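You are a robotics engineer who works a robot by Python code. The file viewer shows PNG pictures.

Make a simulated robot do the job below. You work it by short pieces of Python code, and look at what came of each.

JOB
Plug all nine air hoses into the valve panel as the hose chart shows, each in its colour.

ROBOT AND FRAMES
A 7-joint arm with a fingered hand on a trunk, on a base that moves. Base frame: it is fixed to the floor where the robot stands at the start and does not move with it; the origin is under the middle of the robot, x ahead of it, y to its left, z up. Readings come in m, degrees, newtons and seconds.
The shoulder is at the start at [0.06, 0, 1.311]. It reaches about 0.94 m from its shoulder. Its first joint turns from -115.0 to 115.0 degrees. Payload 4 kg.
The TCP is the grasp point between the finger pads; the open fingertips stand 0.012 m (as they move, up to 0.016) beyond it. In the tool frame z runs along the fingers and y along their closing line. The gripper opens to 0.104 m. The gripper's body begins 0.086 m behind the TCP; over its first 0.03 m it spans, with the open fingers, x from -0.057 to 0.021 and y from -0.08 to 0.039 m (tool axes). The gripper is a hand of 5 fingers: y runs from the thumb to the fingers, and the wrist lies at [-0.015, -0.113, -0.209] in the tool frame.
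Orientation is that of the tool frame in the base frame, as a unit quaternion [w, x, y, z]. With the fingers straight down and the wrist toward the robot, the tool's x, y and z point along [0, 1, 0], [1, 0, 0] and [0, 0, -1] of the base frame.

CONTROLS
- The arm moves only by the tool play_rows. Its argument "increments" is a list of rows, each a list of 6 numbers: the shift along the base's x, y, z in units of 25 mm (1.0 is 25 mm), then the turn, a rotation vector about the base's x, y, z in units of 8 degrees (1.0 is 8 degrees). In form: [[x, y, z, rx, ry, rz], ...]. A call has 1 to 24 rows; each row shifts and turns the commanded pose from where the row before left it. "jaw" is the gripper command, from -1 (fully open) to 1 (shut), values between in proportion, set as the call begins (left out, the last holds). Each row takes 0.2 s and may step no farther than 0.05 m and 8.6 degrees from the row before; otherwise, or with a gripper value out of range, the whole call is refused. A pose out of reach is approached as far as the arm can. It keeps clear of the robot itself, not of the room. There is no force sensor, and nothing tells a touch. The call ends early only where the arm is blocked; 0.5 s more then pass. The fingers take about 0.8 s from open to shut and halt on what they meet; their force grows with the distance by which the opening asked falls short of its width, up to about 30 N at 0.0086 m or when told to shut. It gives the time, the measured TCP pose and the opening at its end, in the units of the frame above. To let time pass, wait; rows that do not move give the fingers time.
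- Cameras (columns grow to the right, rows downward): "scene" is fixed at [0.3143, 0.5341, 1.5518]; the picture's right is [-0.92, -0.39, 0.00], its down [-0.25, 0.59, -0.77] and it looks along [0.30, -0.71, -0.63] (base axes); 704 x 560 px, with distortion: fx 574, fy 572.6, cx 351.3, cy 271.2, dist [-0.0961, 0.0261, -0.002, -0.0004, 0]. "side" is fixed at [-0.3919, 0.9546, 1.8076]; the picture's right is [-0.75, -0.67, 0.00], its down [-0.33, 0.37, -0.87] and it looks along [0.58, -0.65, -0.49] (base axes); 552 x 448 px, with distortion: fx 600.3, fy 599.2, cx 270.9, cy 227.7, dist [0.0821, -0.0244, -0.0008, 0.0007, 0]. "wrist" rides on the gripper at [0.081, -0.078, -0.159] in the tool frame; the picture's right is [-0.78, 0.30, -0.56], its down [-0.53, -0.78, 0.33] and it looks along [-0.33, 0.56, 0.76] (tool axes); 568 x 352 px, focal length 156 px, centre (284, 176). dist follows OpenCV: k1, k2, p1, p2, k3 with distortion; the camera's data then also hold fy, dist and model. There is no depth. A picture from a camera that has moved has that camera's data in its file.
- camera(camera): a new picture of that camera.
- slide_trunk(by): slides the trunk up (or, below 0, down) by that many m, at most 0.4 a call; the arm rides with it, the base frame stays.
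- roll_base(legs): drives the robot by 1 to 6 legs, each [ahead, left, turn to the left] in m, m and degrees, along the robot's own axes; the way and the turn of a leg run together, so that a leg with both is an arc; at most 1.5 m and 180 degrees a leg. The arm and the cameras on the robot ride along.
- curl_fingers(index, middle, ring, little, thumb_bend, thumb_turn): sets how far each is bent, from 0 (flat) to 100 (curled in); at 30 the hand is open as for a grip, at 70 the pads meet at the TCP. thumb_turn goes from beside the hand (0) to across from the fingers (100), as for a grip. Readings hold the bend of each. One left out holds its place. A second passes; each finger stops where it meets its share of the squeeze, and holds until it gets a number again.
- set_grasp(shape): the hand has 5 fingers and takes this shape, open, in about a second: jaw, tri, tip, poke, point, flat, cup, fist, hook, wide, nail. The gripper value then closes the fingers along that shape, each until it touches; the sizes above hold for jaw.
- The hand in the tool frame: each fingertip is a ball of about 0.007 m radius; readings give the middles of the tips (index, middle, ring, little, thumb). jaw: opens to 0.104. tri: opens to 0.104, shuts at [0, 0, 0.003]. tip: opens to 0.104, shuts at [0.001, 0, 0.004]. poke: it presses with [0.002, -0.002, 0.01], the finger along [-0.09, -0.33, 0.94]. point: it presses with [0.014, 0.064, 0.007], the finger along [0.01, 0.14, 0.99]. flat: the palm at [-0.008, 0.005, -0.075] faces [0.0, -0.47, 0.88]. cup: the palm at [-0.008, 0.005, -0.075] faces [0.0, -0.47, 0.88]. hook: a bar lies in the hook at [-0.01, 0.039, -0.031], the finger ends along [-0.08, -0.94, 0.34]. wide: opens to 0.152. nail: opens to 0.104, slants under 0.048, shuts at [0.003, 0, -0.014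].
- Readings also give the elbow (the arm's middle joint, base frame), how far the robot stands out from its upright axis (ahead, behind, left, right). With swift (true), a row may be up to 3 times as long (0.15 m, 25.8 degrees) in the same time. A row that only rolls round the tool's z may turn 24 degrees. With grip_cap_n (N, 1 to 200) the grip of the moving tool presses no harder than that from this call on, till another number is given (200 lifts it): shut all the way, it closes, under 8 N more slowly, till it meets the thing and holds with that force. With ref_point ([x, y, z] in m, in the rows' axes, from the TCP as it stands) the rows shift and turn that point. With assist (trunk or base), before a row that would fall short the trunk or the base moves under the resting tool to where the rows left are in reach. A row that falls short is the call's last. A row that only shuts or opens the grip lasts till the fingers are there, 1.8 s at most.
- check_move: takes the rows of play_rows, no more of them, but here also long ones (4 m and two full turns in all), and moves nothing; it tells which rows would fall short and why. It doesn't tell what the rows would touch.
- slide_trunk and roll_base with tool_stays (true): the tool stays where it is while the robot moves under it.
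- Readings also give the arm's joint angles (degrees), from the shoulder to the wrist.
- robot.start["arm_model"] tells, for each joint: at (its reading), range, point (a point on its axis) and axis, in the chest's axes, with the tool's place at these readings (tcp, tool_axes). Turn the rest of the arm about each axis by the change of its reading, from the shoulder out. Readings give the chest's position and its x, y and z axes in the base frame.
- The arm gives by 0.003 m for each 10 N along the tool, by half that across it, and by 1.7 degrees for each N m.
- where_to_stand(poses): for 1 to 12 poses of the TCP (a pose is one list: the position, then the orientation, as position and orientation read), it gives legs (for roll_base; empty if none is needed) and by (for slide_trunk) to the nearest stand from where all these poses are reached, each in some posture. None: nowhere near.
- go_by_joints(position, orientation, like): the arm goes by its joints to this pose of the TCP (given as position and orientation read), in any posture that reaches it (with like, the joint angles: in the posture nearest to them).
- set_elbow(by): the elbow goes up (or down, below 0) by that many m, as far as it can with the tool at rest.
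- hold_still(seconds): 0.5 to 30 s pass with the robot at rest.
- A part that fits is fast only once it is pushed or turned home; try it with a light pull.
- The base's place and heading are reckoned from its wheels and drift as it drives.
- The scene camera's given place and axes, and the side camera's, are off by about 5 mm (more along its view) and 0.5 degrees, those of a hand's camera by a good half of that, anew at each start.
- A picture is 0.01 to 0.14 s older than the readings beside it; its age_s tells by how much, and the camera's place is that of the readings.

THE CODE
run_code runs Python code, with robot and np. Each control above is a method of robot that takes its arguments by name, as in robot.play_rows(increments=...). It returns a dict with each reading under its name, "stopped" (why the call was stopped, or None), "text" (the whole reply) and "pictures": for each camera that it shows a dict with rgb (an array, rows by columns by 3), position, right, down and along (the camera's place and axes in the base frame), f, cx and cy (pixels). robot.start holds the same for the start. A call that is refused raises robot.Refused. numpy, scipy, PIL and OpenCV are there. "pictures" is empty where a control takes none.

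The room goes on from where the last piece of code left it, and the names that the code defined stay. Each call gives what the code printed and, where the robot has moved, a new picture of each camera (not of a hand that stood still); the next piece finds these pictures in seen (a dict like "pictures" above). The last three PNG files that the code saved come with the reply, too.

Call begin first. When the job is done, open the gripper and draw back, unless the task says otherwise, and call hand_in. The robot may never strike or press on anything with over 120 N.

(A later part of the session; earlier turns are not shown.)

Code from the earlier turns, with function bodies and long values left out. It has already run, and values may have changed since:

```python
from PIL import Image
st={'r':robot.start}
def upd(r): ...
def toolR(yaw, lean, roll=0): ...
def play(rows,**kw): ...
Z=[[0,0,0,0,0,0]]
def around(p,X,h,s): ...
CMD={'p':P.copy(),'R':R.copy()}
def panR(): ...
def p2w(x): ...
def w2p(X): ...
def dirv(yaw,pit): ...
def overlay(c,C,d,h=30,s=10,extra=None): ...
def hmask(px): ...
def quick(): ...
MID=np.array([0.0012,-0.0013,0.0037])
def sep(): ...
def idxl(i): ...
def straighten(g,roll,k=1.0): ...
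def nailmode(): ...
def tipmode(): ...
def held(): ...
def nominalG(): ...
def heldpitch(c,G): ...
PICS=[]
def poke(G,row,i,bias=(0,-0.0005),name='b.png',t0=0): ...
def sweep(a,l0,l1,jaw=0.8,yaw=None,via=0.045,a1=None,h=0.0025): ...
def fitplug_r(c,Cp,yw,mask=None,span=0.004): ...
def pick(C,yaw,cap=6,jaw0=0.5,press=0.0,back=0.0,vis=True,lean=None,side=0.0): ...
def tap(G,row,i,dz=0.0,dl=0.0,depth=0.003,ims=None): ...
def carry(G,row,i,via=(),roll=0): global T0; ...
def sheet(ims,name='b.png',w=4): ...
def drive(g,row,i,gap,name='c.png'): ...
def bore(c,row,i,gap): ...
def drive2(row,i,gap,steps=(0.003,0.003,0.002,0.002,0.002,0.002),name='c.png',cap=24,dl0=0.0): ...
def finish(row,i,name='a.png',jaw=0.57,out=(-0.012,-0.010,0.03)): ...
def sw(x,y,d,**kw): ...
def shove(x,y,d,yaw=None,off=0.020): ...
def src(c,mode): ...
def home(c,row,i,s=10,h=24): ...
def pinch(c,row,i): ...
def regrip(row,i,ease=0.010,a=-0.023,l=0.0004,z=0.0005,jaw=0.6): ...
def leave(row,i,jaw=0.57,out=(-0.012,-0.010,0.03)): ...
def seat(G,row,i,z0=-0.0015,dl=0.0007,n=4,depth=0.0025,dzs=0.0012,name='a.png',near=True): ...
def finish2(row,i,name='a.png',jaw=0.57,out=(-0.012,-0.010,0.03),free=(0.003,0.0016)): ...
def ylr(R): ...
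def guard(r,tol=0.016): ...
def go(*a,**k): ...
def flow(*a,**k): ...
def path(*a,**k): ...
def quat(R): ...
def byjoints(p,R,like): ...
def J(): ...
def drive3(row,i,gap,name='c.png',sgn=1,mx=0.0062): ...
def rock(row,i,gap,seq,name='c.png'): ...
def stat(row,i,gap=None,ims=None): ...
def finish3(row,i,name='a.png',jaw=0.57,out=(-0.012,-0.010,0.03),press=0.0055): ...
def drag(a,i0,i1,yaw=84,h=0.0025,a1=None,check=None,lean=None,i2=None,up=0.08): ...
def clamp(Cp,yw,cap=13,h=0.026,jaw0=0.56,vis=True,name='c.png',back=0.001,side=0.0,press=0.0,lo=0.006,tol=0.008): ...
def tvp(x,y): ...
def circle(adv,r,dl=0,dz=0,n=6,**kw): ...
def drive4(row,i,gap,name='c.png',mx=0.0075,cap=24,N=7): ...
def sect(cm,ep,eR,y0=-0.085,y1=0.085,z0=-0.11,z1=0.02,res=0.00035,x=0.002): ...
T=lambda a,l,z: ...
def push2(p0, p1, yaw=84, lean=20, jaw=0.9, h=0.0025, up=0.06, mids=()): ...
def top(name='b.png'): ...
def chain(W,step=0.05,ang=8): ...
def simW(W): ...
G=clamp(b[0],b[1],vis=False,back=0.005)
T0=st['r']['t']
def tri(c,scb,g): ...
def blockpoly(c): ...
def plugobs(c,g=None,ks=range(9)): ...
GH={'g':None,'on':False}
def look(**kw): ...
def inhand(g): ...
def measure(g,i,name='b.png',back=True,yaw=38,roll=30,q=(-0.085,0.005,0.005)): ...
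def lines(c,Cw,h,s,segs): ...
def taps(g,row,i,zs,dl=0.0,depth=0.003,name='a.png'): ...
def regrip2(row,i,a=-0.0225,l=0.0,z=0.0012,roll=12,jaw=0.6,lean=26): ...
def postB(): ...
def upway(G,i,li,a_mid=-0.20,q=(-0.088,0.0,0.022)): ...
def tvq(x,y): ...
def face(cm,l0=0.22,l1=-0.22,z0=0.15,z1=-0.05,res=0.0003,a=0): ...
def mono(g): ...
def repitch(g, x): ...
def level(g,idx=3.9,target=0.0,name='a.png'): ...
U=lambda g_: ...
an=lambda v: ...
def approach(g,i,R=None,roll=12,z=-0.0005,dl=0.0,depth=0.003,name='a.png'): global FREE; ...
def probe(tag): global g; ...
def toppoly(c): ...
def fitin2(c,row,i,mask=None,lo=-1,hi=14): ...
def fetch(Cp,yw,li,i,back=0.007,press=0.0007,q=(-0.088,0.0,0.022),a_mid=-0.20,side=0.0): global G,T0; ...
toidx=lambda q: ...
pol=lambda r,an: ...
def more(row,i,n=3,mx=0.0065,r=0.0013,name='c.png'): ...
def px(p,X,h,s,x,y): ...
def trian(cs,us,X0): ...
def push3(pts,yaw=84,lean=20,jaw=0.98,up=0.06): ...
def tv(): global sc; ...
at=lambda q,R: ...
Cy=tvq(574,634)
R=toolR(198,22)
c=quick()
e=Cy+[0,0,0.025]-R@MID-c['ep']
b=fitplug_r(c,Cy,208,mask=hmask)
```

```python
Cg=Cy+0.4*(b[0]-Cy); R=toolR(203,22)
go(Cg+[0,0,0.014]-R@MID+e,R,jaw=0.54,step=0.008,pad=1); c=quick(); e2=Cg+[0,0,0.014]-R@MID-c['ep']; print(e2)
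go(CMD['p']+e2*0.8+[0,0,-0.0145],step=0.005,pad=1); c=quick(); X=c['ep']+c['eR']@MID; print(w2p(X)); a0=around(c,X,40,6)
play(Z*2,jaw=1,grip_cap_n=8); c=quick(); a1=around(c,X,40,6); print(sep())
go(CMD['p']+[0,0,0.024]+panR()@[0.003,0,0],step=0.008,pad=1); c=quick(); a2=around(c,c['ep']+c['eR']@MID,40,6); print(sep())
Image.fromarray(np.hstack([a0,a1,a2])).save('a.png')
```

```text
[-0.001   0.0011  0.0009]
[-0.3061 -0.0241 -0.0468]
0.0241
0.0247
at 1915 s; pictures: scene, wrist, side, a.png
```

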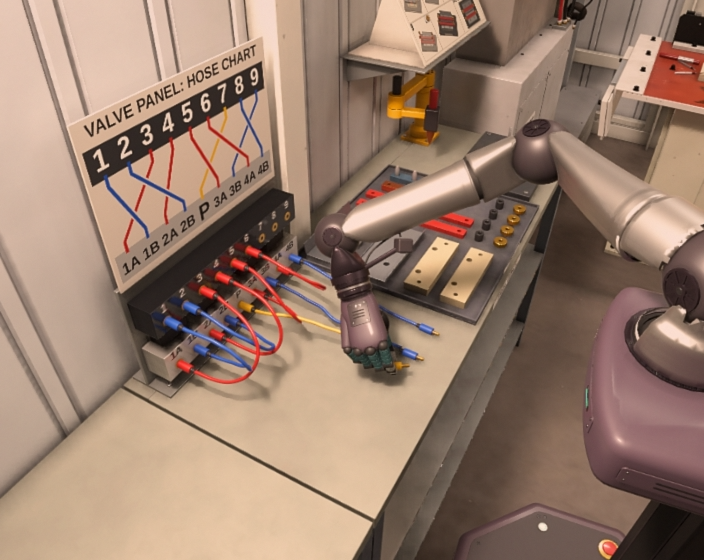

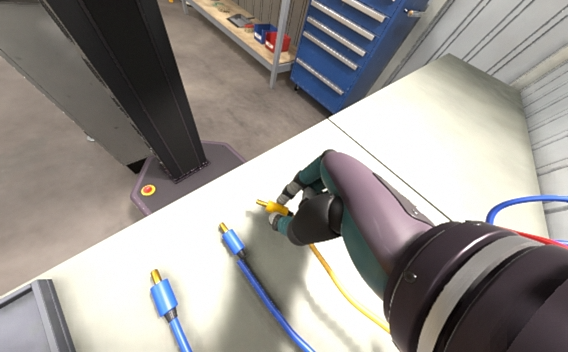

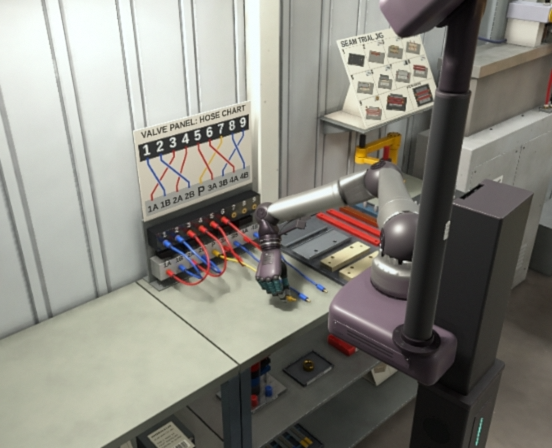

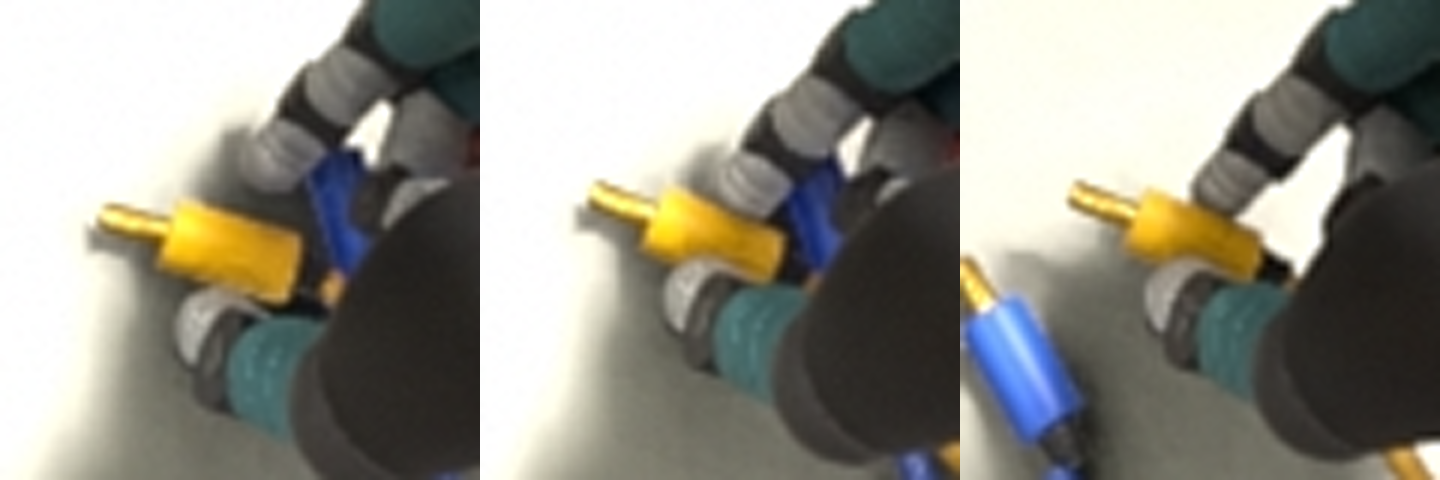

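```python
R=toolR(196,22); c=quick(); o=CMD['p']-c['ep']
T=lambda h:p2w([-0.304,idxl(4.05),-0.0483+h])-R@MID+o
go(T(0.02),R,step=0.008); go(T(0.002),R,step=0.005,pad=1); c=quick(); X=c['ep']+c['eR']@MID; print(w2p(X),sep()); a0=around(c,X,40,6)
play(Z*3,jaw=0.6); c=quick(); a1=around(c,X,40,6)
go(CMD['p']+[0,0,0.04],step=0.008,pad=1); c=quick(); a2=around(c,X,40,6)
Image.fromarray(np.hstack([a0,a1,a2])).save('a.png')
go(CMD['p']+[0,0,0.05],step=0.015); go(p2w([-0.29,-0.09,0.11]),toolR(140,30)); tv()
```

```text
[-0.3042 -0.0009 -0.0465] 0.0247
at 1929 s; pictures: scene, wrist, side, a.png, b.png
```

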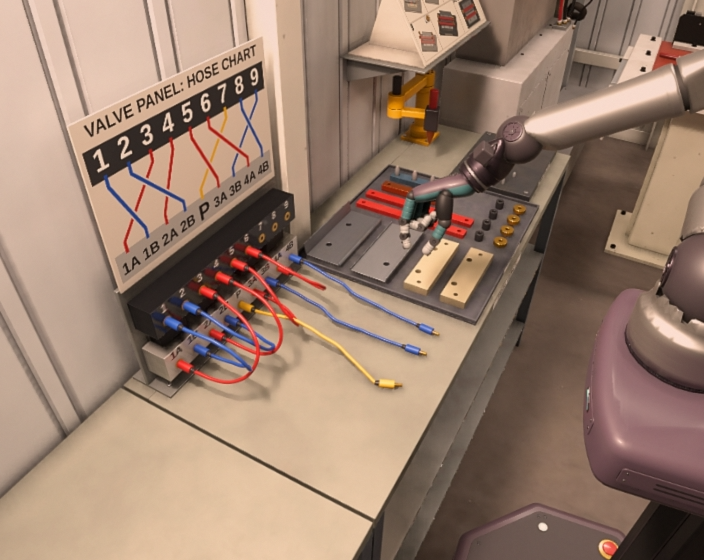

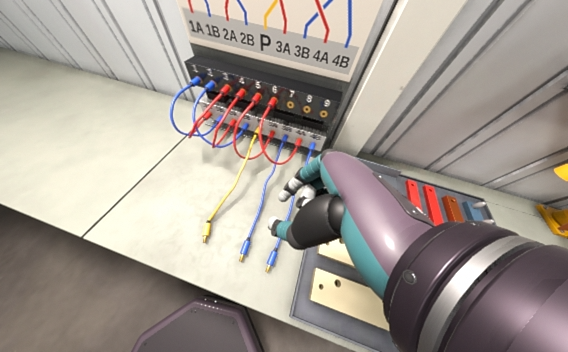

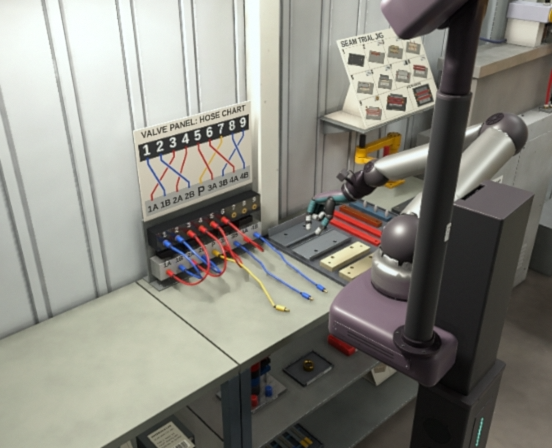

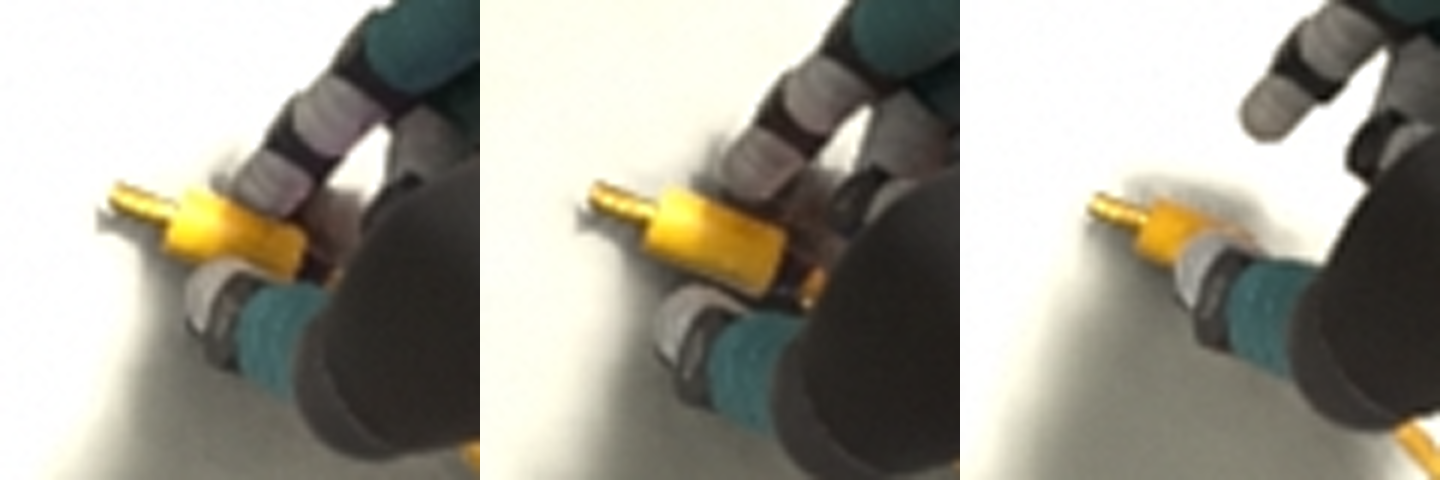

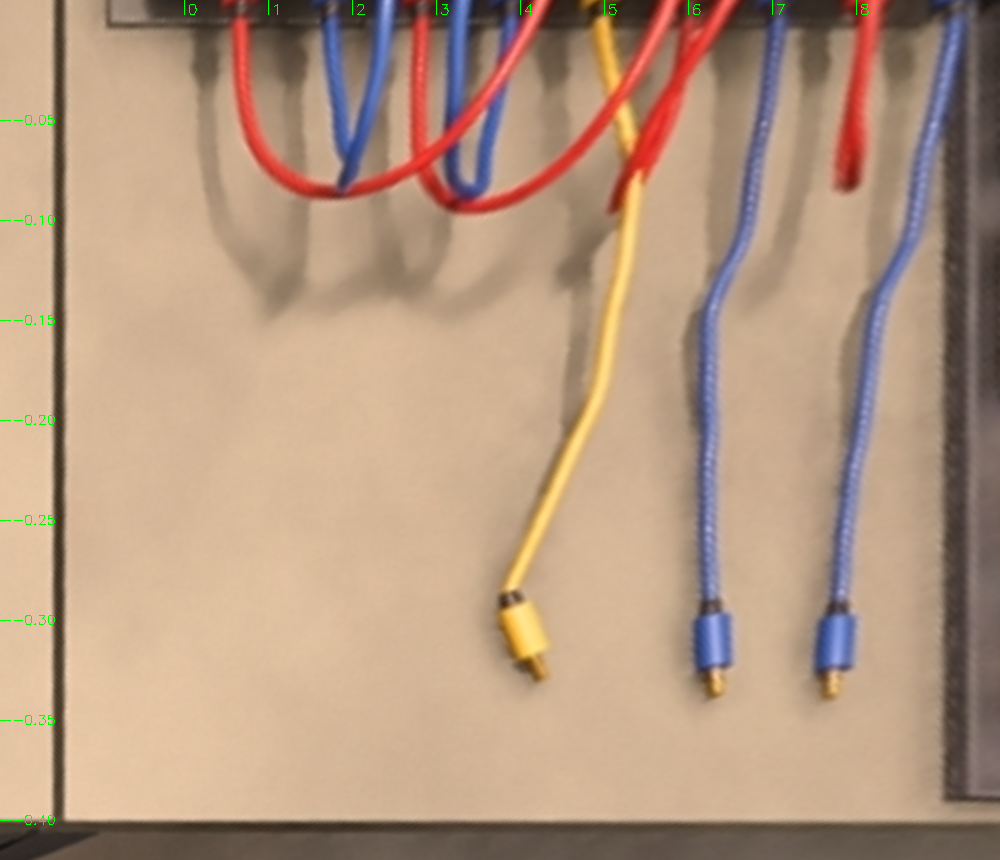

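```python
def fetch1(Cp,yw,back=0.007,press=0.0007,side=0.0):
    global T0,G
    Rp=toolR(yw,26); pp=Cp+[0,0,0.06]-Rp@MID
    assert J()[4]<30
    if abs(yw-ylr(CMD['R'])[0])>60: go(p2w([-0.29,0.5*(w2p(pp)[1]+w2p(CMD['p'])[1]),0.09]),toolR(0.5*(yw+ylr(CMD['R'])[0]),30))
    go(pp,Rp,jaw=0.56); print(J())
    G=clamp(Cp,yw,vis=False,back=back,press=press,side=side); T0=st['r']['t']
def fetch2(li,i,q=(-0.088,0.0,0.022),a_mid=-0.20):
    flow(upway(G,i,li,q=q,a_mid=a_mid)); held(); print(J())
    g=measure(G,i,back=False); upd(robot.hold_still(seconds=1.5))
    return measure(g,i,back=False)
nailmode(); fetch1(tvq(523,630),195)
```

```text
[ 50.  90.  66.  80. -43.  84. -79.]
 refit [-1.2 -0.4  0. ] 2.1 0.97
 low refit [0.5 1.6 0. ] 0.4 1.89
 pick err [1.3 1.  1.4]
 at bench: mid-plug mm [6.  2.2 1.2] cmd-est [ 2.1  0.1 -1.4]
 closed [ 0.0041  0.0095 -0.014 ] [ 0.0019 -0.0136 -0.0162] plug-MID (f,l,u) [6.7 0.3 0.2]
 gripped sep 0.0231 fit [ 1.1 -0.8  0.   2.6  0. ]
at 1942 s; pictures: scene, wrist, side, c.png
```

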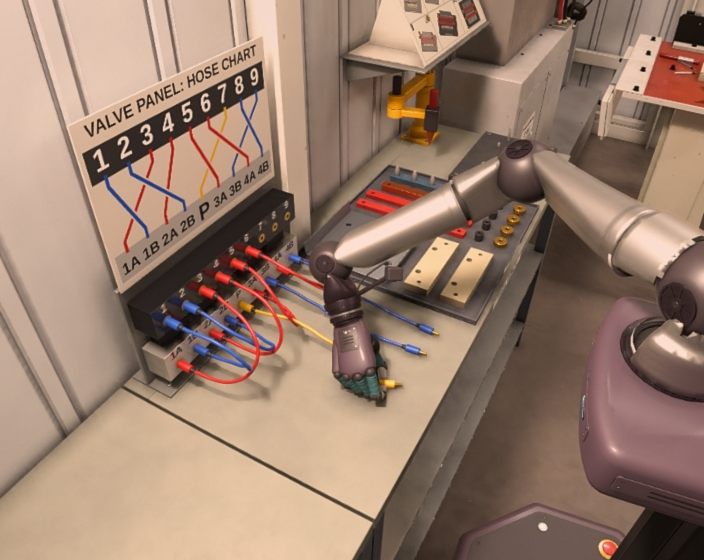

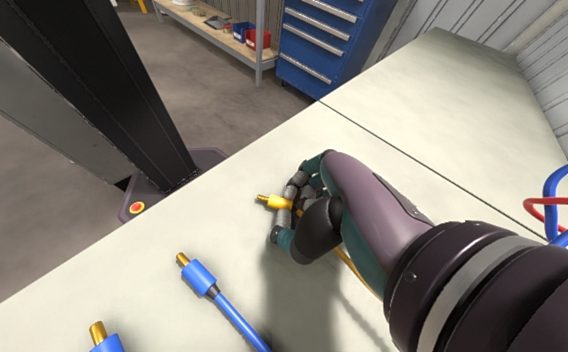

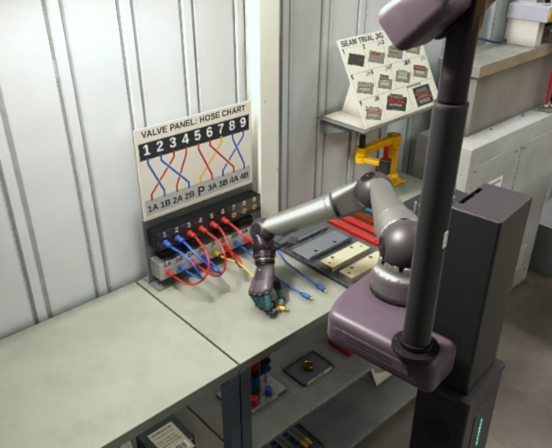

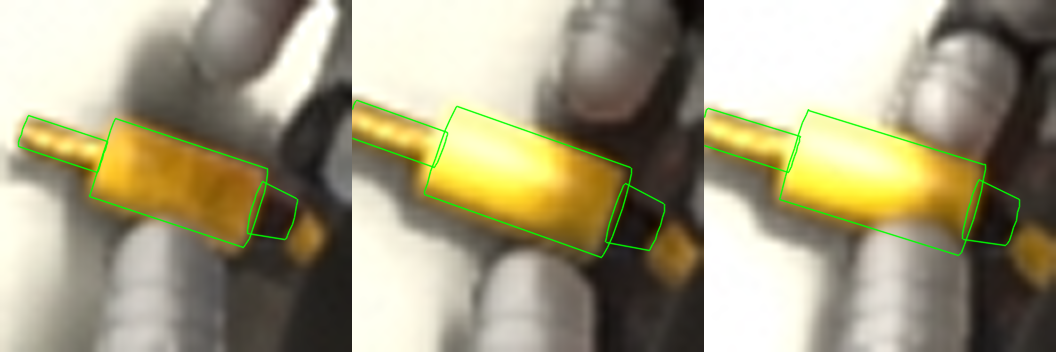

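```python
g=fetch2(4,6)
```

```text
[36. 52. 23. 82. -8. 31. 48.]
 2view [-0.  -0.3 -0.8 -0.6 -2. ] in hand [-0.7 -2. ] [ 7.7  1.4 -0.5] t 7.5 sep 0.0249
 2view [ 0.1  0.1  0.1  0.1 -0. ] in hand [ 1.1 -2. ] [ 7.7  1.4 -0.4] t 9.0 sep 0.0249
at 1951 s; pictures: scene, wrist, side, b.png
```

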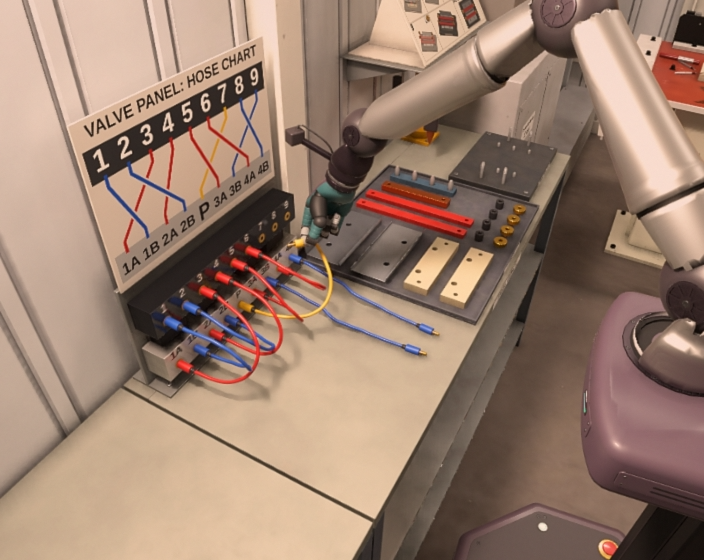

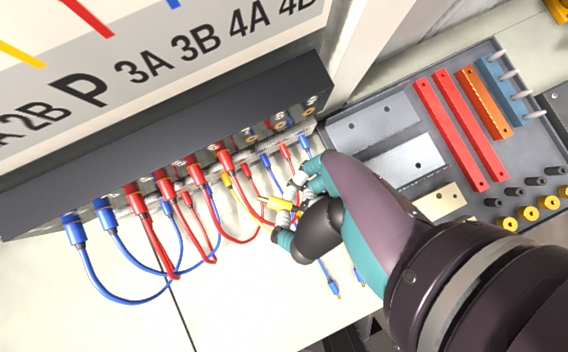

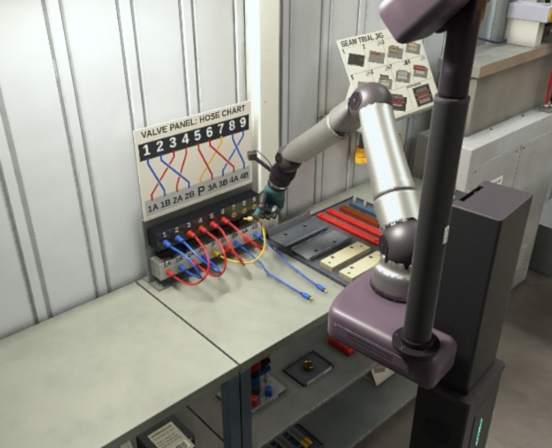

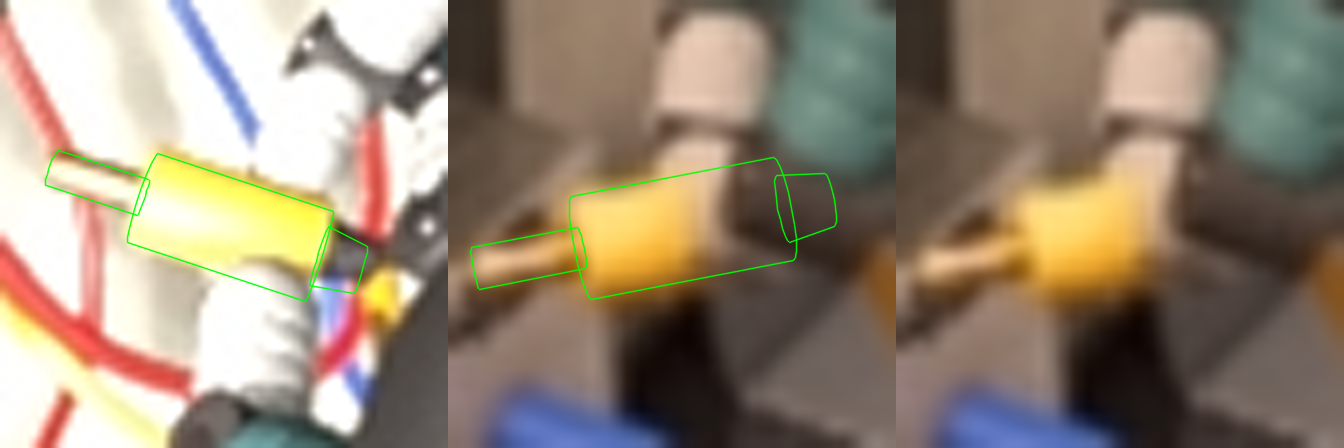

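```python
R=straighten(g,12,0.6); print(ylr(R)); g,gap=approach(g,6,R=R,z=-0.0003)
```

```text
[-7. 27. 12.]
 mono [ 0.2 -0.6  0.  -0.9  0. ] [ 0.2 -2. ] [ 7.9  0.7 -0.4]
before tip(a,l,z)mm [-6.5 -0.  -2.2] yaw,pitch [-0.2 -1. ] cmd-est [ 1.2 -1.8 -0.8] gw 0.0094 n 6
near   tip(a,l,z)mm [-2.8 -1.  -1.3] yaw,pitch [ 0.4 -0.9] cmd-est [ 1.  -0.6  0.1] gw 0.0094 n 6
 tap [ 1.1 -0.7 -1.2] GAP [12.3 -0.5  0.3] lead [1.9 0.3 0.4] sep 0.0231 t 13.9
at 1956 s; pictures: scene, wrist, side, a.png
```

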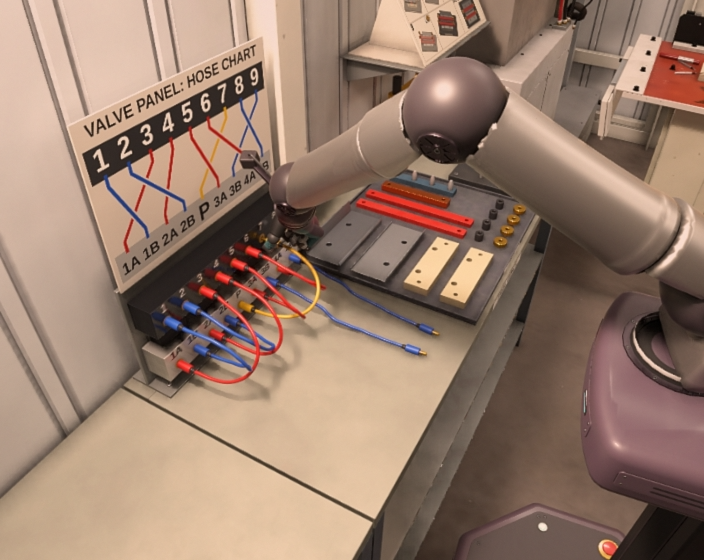

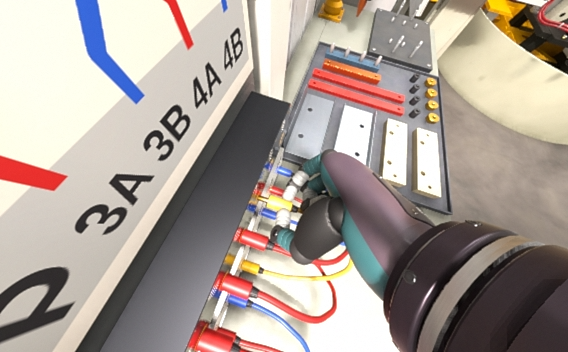

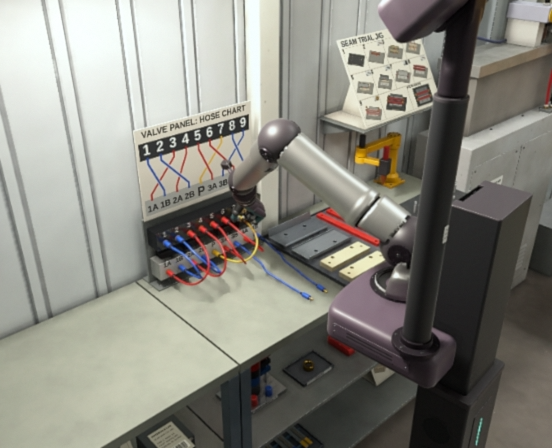

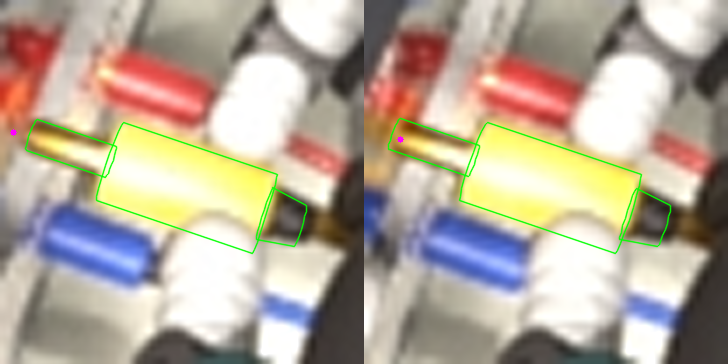

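```python
g,gap=taps(g,1,6,[0.0005,0.002])
```

```text
z 0.5 near [-3.6 -0.4  1.7] tap [ 1.9 -0.7  0.3] GAP [11.4 -0.5  0.1] lead [ 1.2  1.  -0.2] inhand [ 0.6 -2. ] [ 8.   0.8 -0.4] sep 0.0238 t 15.6
at 1958 s; pictures: scene, wrist, side, a.png
```

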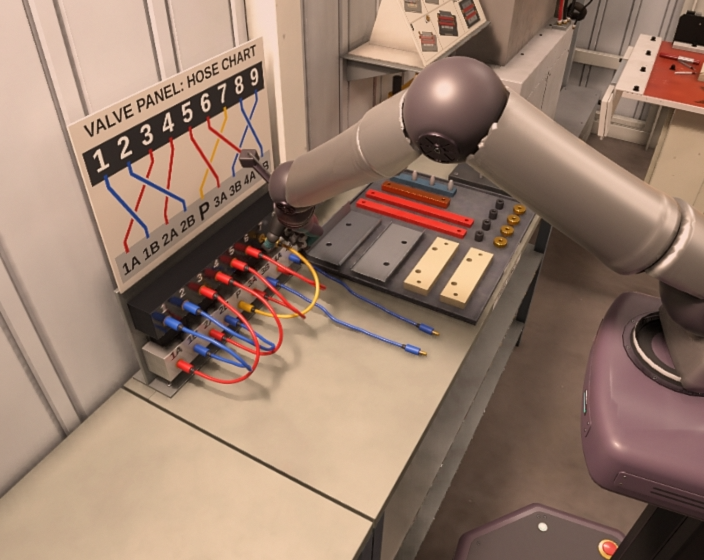

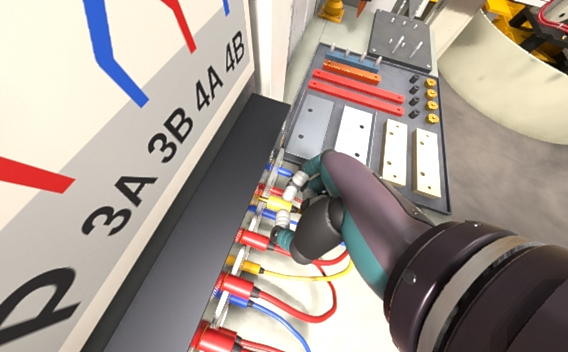

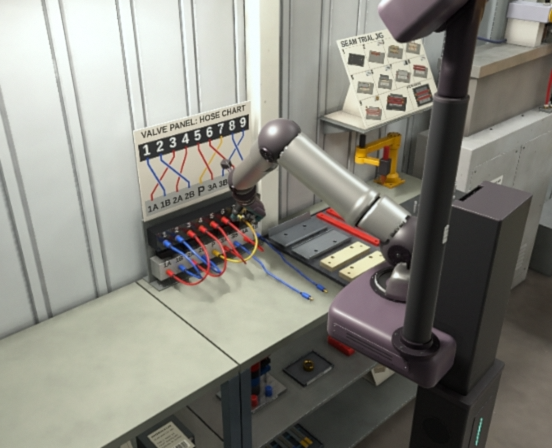

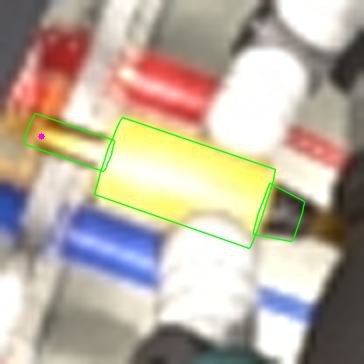

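```python
ims=[]; circle(0.002,0.0008,dl=0.0003); gap=stat(1,6,gap,ims); Image.fromarray(np.hstack(ims)).save('c.png')
```

```text
gap,lat,yaw [ 9.6 -0.5 -1.4] mid lat 0.1 pinch [-30.4  -0.7   1.5] lead [ 2.  -0.2 -0.7] sep 0.023
at 1960 s; pictures: scene, wrist, side, c.png
```

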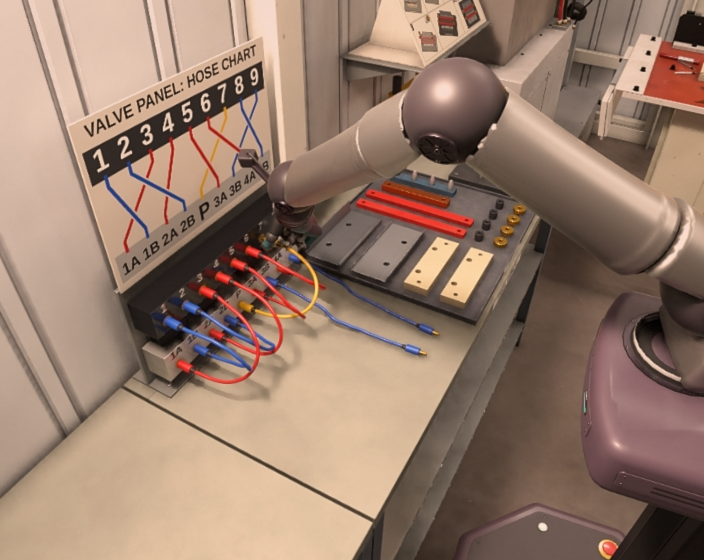

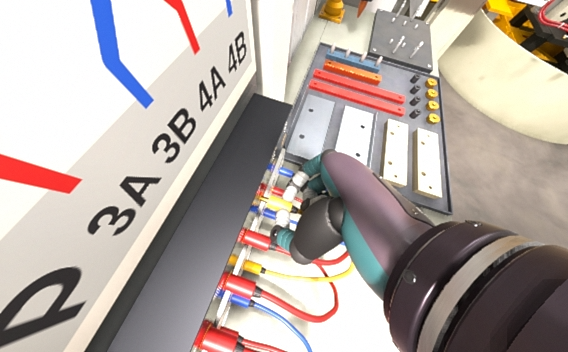

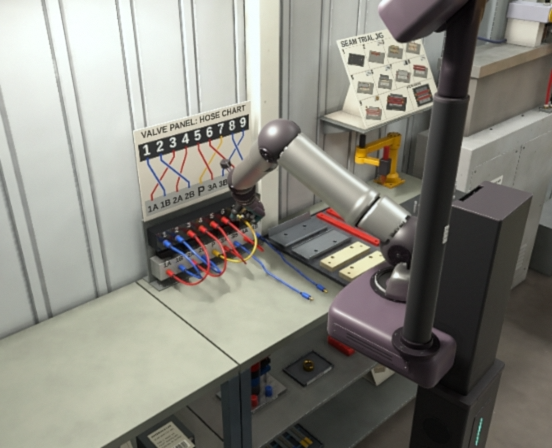

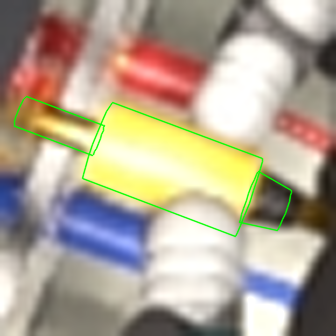

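```python
gap=drive4(1,6,gap,mx=0.007); print(gap,w2p(PICS[-1]['position']))
```

```text
gap,lat,yaw [ 6.9 -0.1 -1.3] mid lat 0.3 pinch [-27.4  -0.5   0.5] lead [ 1.5 -0.3  0.7] sep 0.0231
  gap,lat,yaw [ 4.8 -0.1 -2.1] mid lat 0.5 pinch [-24.7  -0.5   0.4] lead [2.3 0.2 0.8] sep 0.0225
  gap,lat,yaw [ 3.6 -0.9 -1.6] mid lat -0.4 pinch [-22.9  -1.5  -0. ] lead [4.  1.7 1.2] sep 0.0234
  gap,lat,yaw [-0.1 -0.3 -2.3] mid lat 0.2 pinch [-19.   -0.5   1.1] lead [3.7 1.3 0.1] sep 0.0234
-0.11317512661724978 [-0.0122 -0.0477  0.2754]
at 1966 s; pictures: scene, wrist, side, c.png
```

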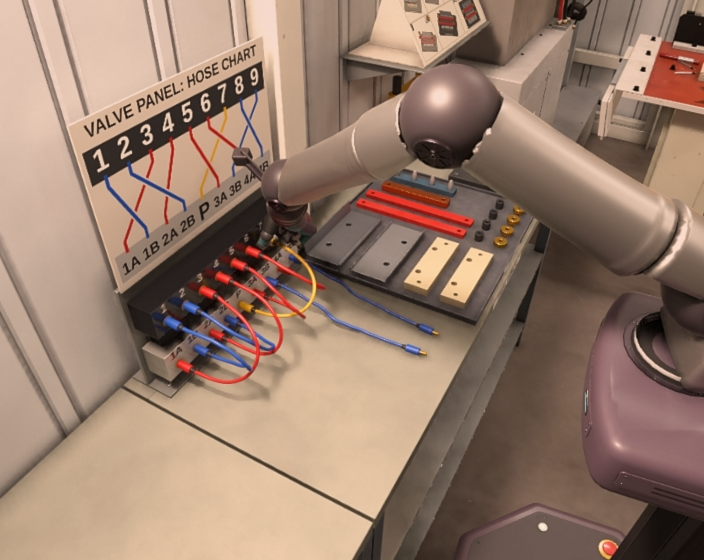

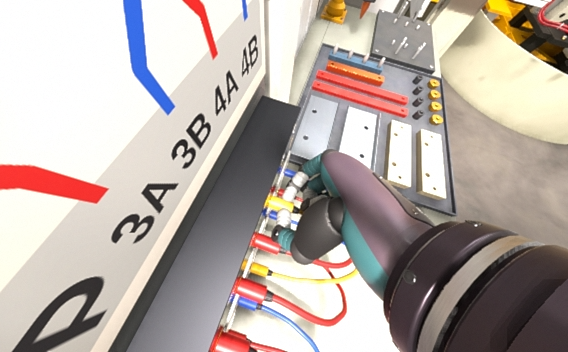

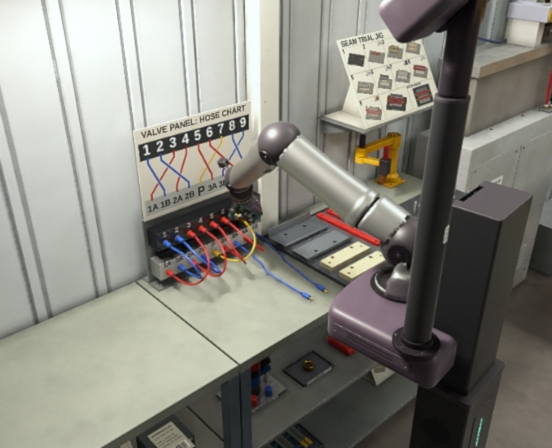

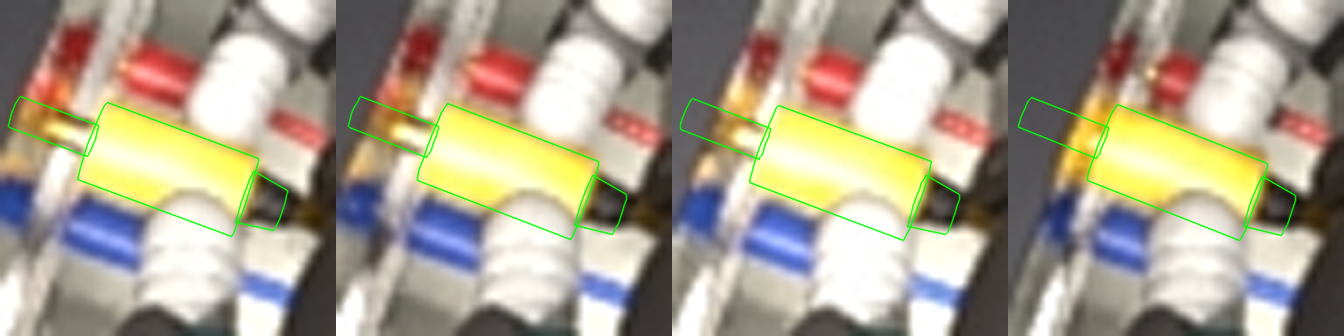

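```python
finish3(1,6,out=(-0.012,-0.005,0.03),jaw=0.62,press=0.0065); GH.update(on=False,g=None); go(CMD['p']+panR()@[-0.06,-0.0,0.05]); tipmode(); postB(); tv(); print(J())
```

```text
press  gap,lat,yaw [-0.6 -0.4 -2.1] mid lat 0.0 pinch [-18.3  -0.9   0.7] lead [6.7 1.6 0.5] sep 0.0234
 pull   gap,lat,yaw [ 0.4  0.1 -1.9] mid lat 0.5 pinch [-23.1  -0.7   1.1] lead [-1.4 -0.2  0.1] sep 0.0224
   free: gap [-1.  -0.1  1.9] 6
joints [96.4, 56.7, 81.1, 113.6, -24.3, 28.1, 0.9]
[ 98.  66.  69. 112. -32.  25. -10.]
at 1984 s; pictures: scene, wrist, side, a.png, b.png
```

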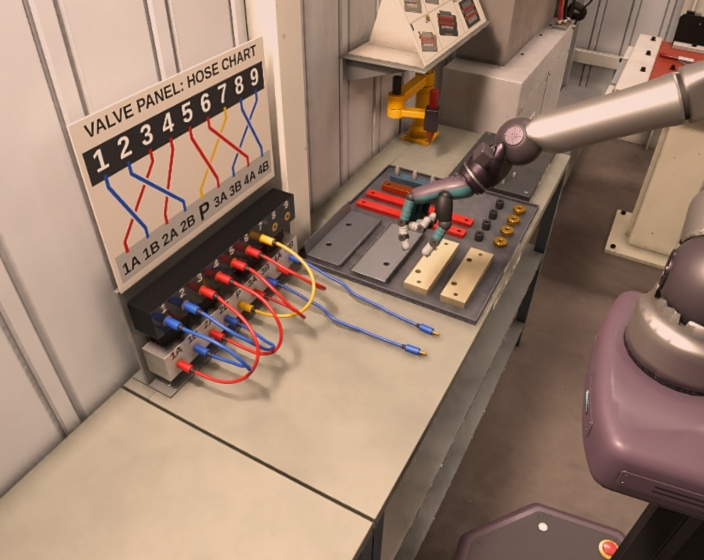

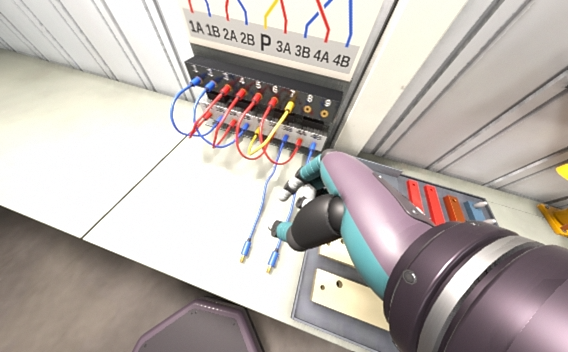

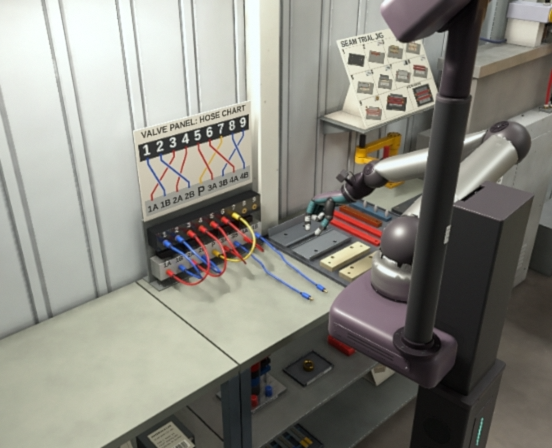

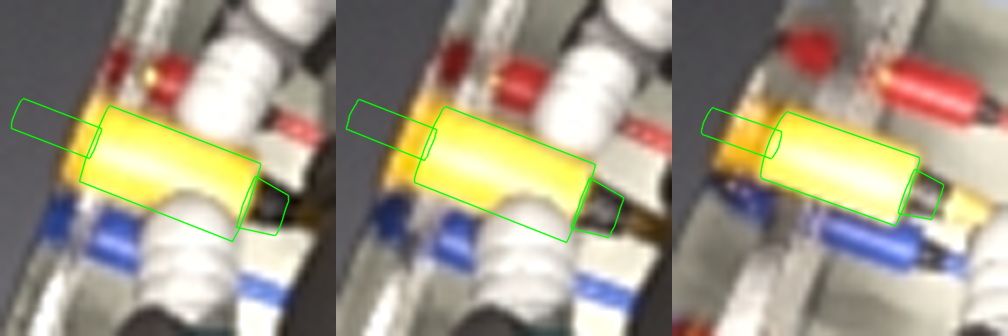

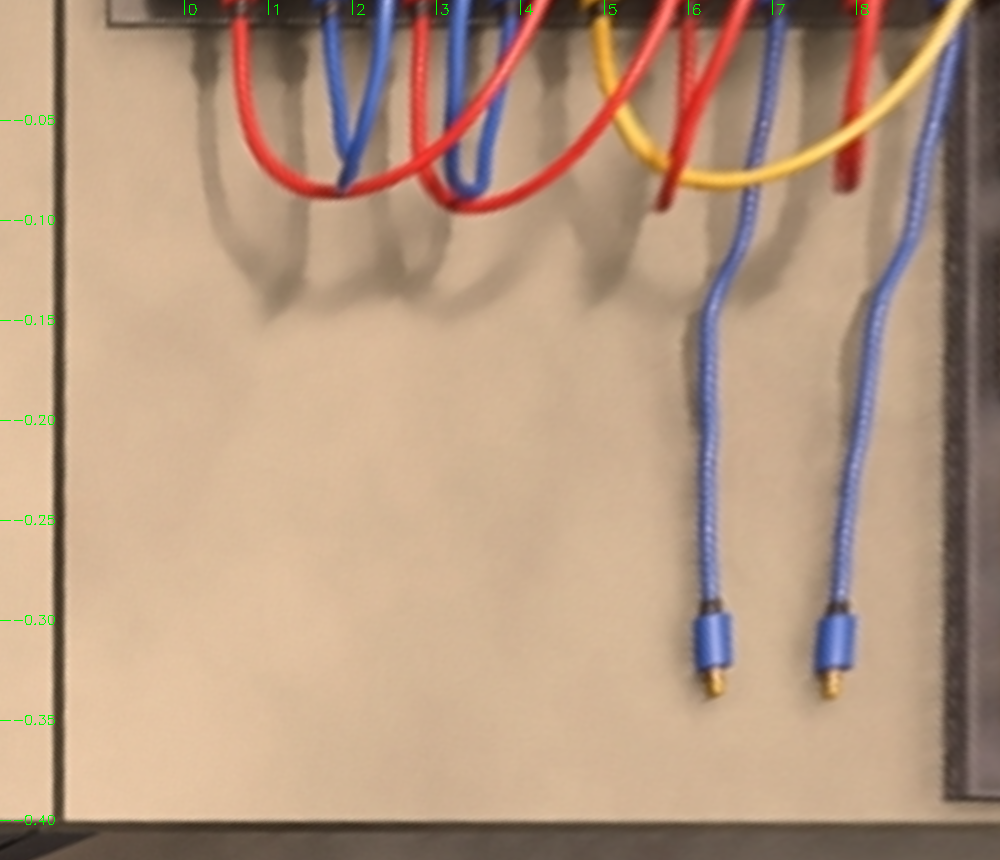

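```python
push3([(-0.300,6.8,0.002),(-0.298,5.9,0.002),(-0.292,5.15,0.002)],lean=20)
push3([(-0.300,8.22,0.002),(-0.299,7.5,0.002)],lean=16)
tv()
```

```text
at 2006 s; pictures: scene, wrist, side, b.png
```

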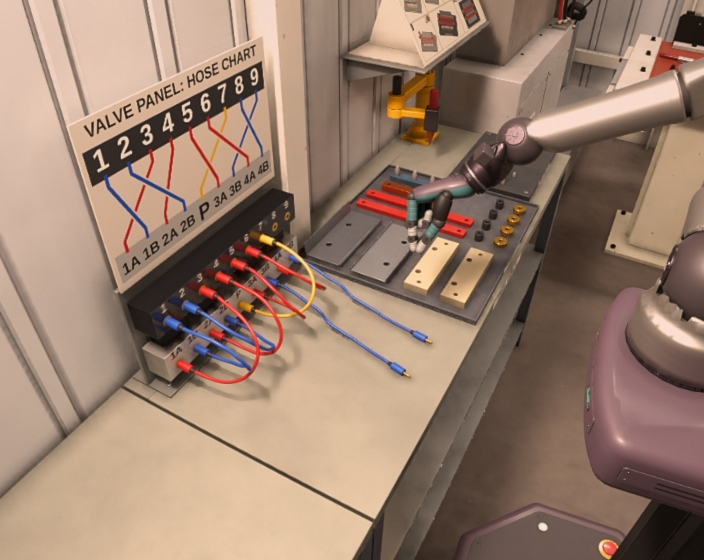

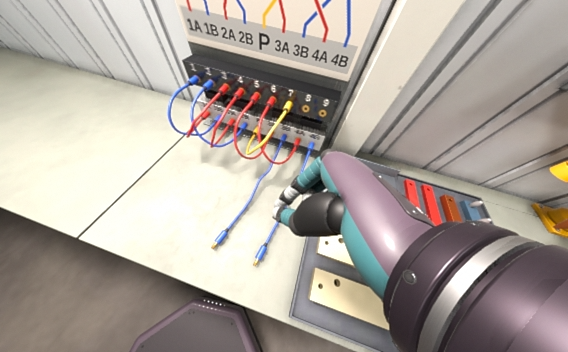

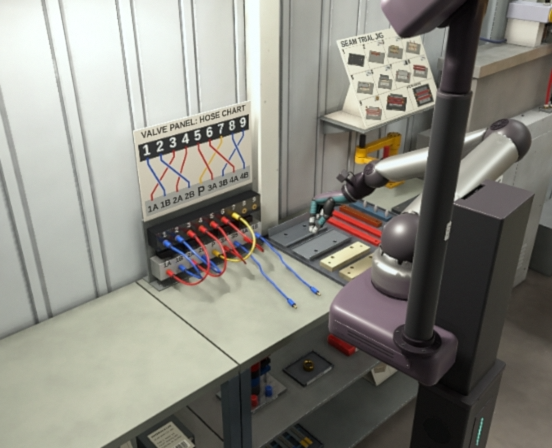

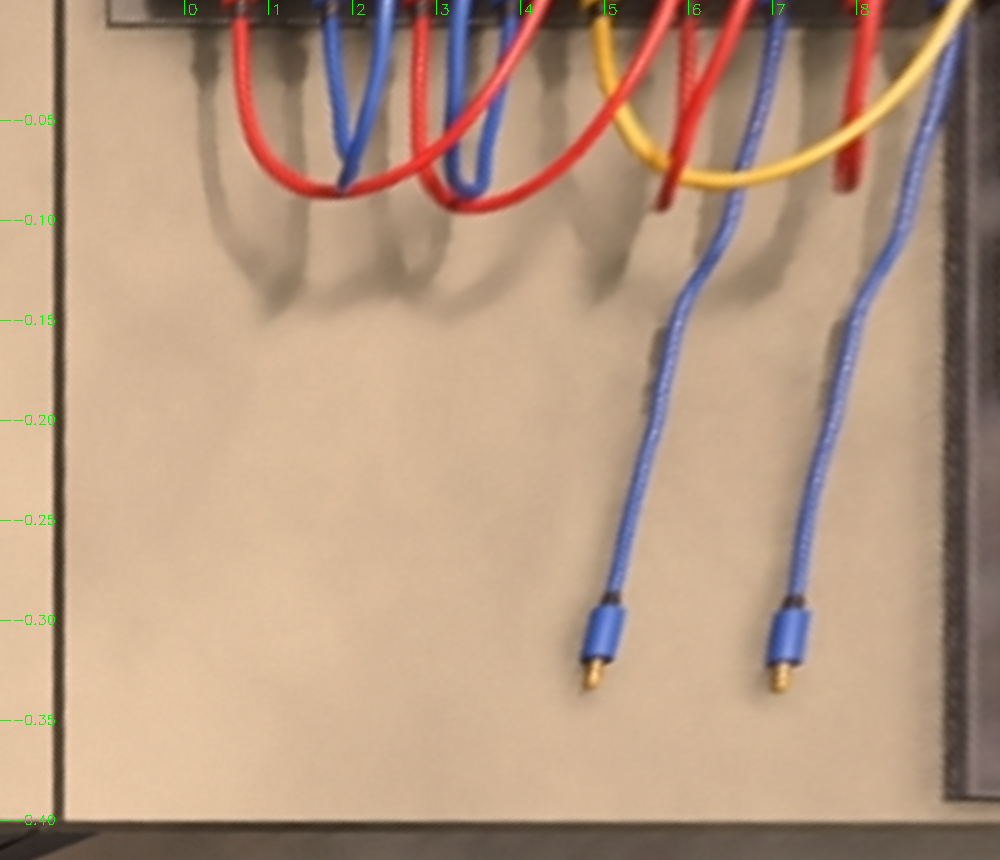

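```python
print(J()); nailmode(); fetch1(tvq(789,636),164); g=fetch2(8,7)
```

```text
[ 98.  66.  68. 112. -33.  24. -11.]
[ 72.  94.  69.  76. -46.  81. -72.]
 refit [-2.   1.5  0. ] 0.7 1.52
 low refit [0.5 0.1 0. ] 2.8 2.11
 pick err [-0.6  1.9  0.5]
 at bench: mid-plug mm [ 6.1 -2.3  0.6] cmd-est [ 0.3  2.5 -1.1]
 closed [ 0.0039  0.0106 -0.0137] [ 0.0025 -0.0137 -0.0157] plug-MID (f,l,u) [ 7.2  1.4 -0.1]
 BAD GRIP sep 0.0243 fit [-0.   1.3  0.  -9.1  0. ]
Traceback (most recent call last):
  File "code231", line 1, in <module>
    print(J()); nailmode(); fetch1(tvq(789,636),164); g=fetch2(8,7)
                            ~~~~~~^^^^^^^^^^^^^^^^^^
  File "code223", line 7, in fetch1
    G=clamp(Cp,yw,vis=False,back=back,press=press,side=side); T0=st['r']['t']
  File "code121", line 13, in clamp
    play(Z*2,jaw=jaw0); go(CMD['p']+[0,0,0.025],step=0.01); raise RuntimeError('bad grip')
                                                            ^^^^^^^^^^^^^^^^^^^^^^^^^^^^^^
RuntimeError: bad grip
at 2020 s; pictures: scene, wrist, side, c.png
```

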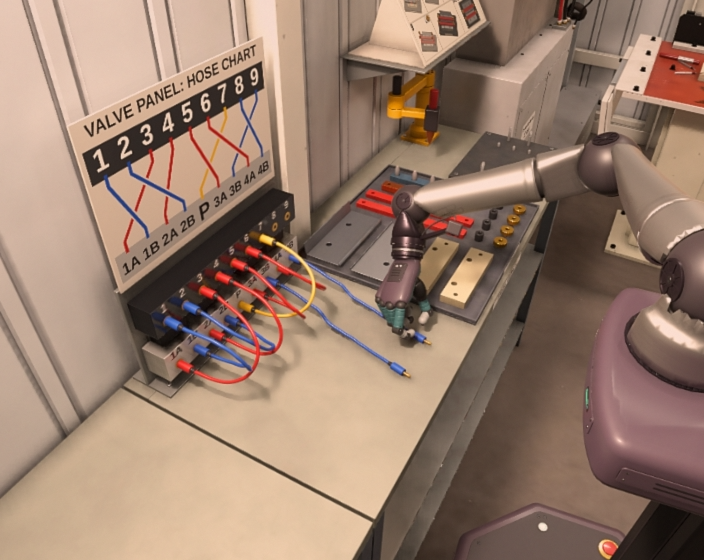

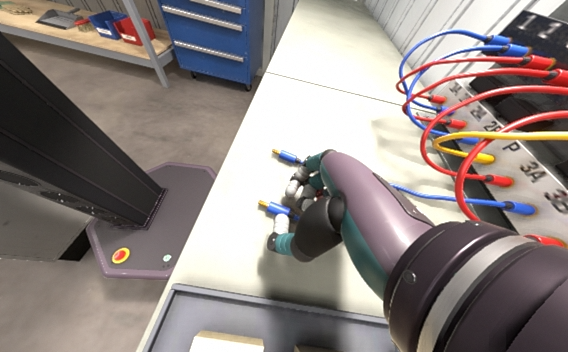

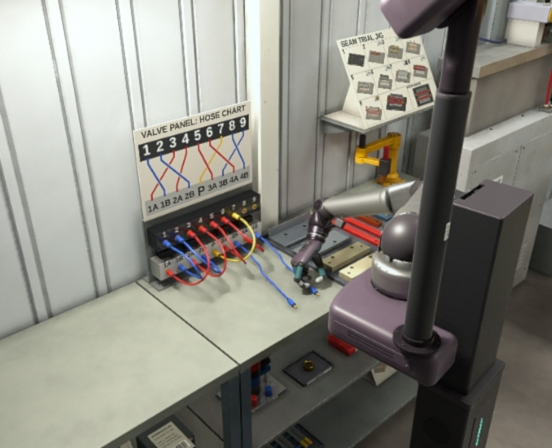

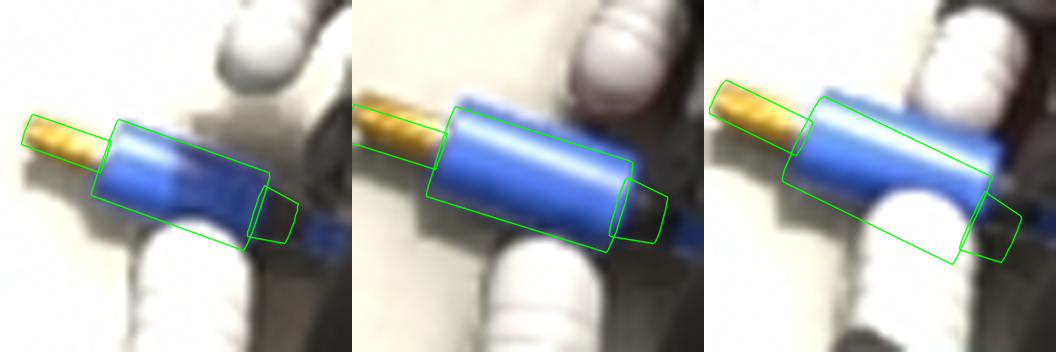

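```python
go(CMD['p']+[0,0,0.002],pad=1); c=quick(); b=fitplug_r(c,tvq(789,636),164,mask=hmask); print(np.round((b[0]-tvq(789,636))*1000,1),b[1],b[2])
G=clamp(b[0],b[1],vis=False,back=0.007,press=0.0007,side=0.0008); T0=st['r']['t']
```

```text
[-1.5  6.   0. ] 163.1201198547253 1.9005342734622475
 refit [ 1.1 -0.7  0. ] 0.1 1.42
 low refit [-0.6 -1.   0. ] 1.6 2.04
 pick err [ 0.3 -0.1  0.9]
 at bench: mid-plug mm [ 6.6 -2.7  1.1] cmd-est [ 0.6  1.3 -0.4]
 closed [ 0.0033  0.0102 -0.0147] [ 0.0029 -0.0144 -0.0156] plug-MID (f,l,u) [ 6.6 -1.2 -0.1]
 gripped sep 0.0246 fit [0.9 0.5 0.  1.4 0. ]
at 2026 s; pictures: scene, wrist, side, c.png
```

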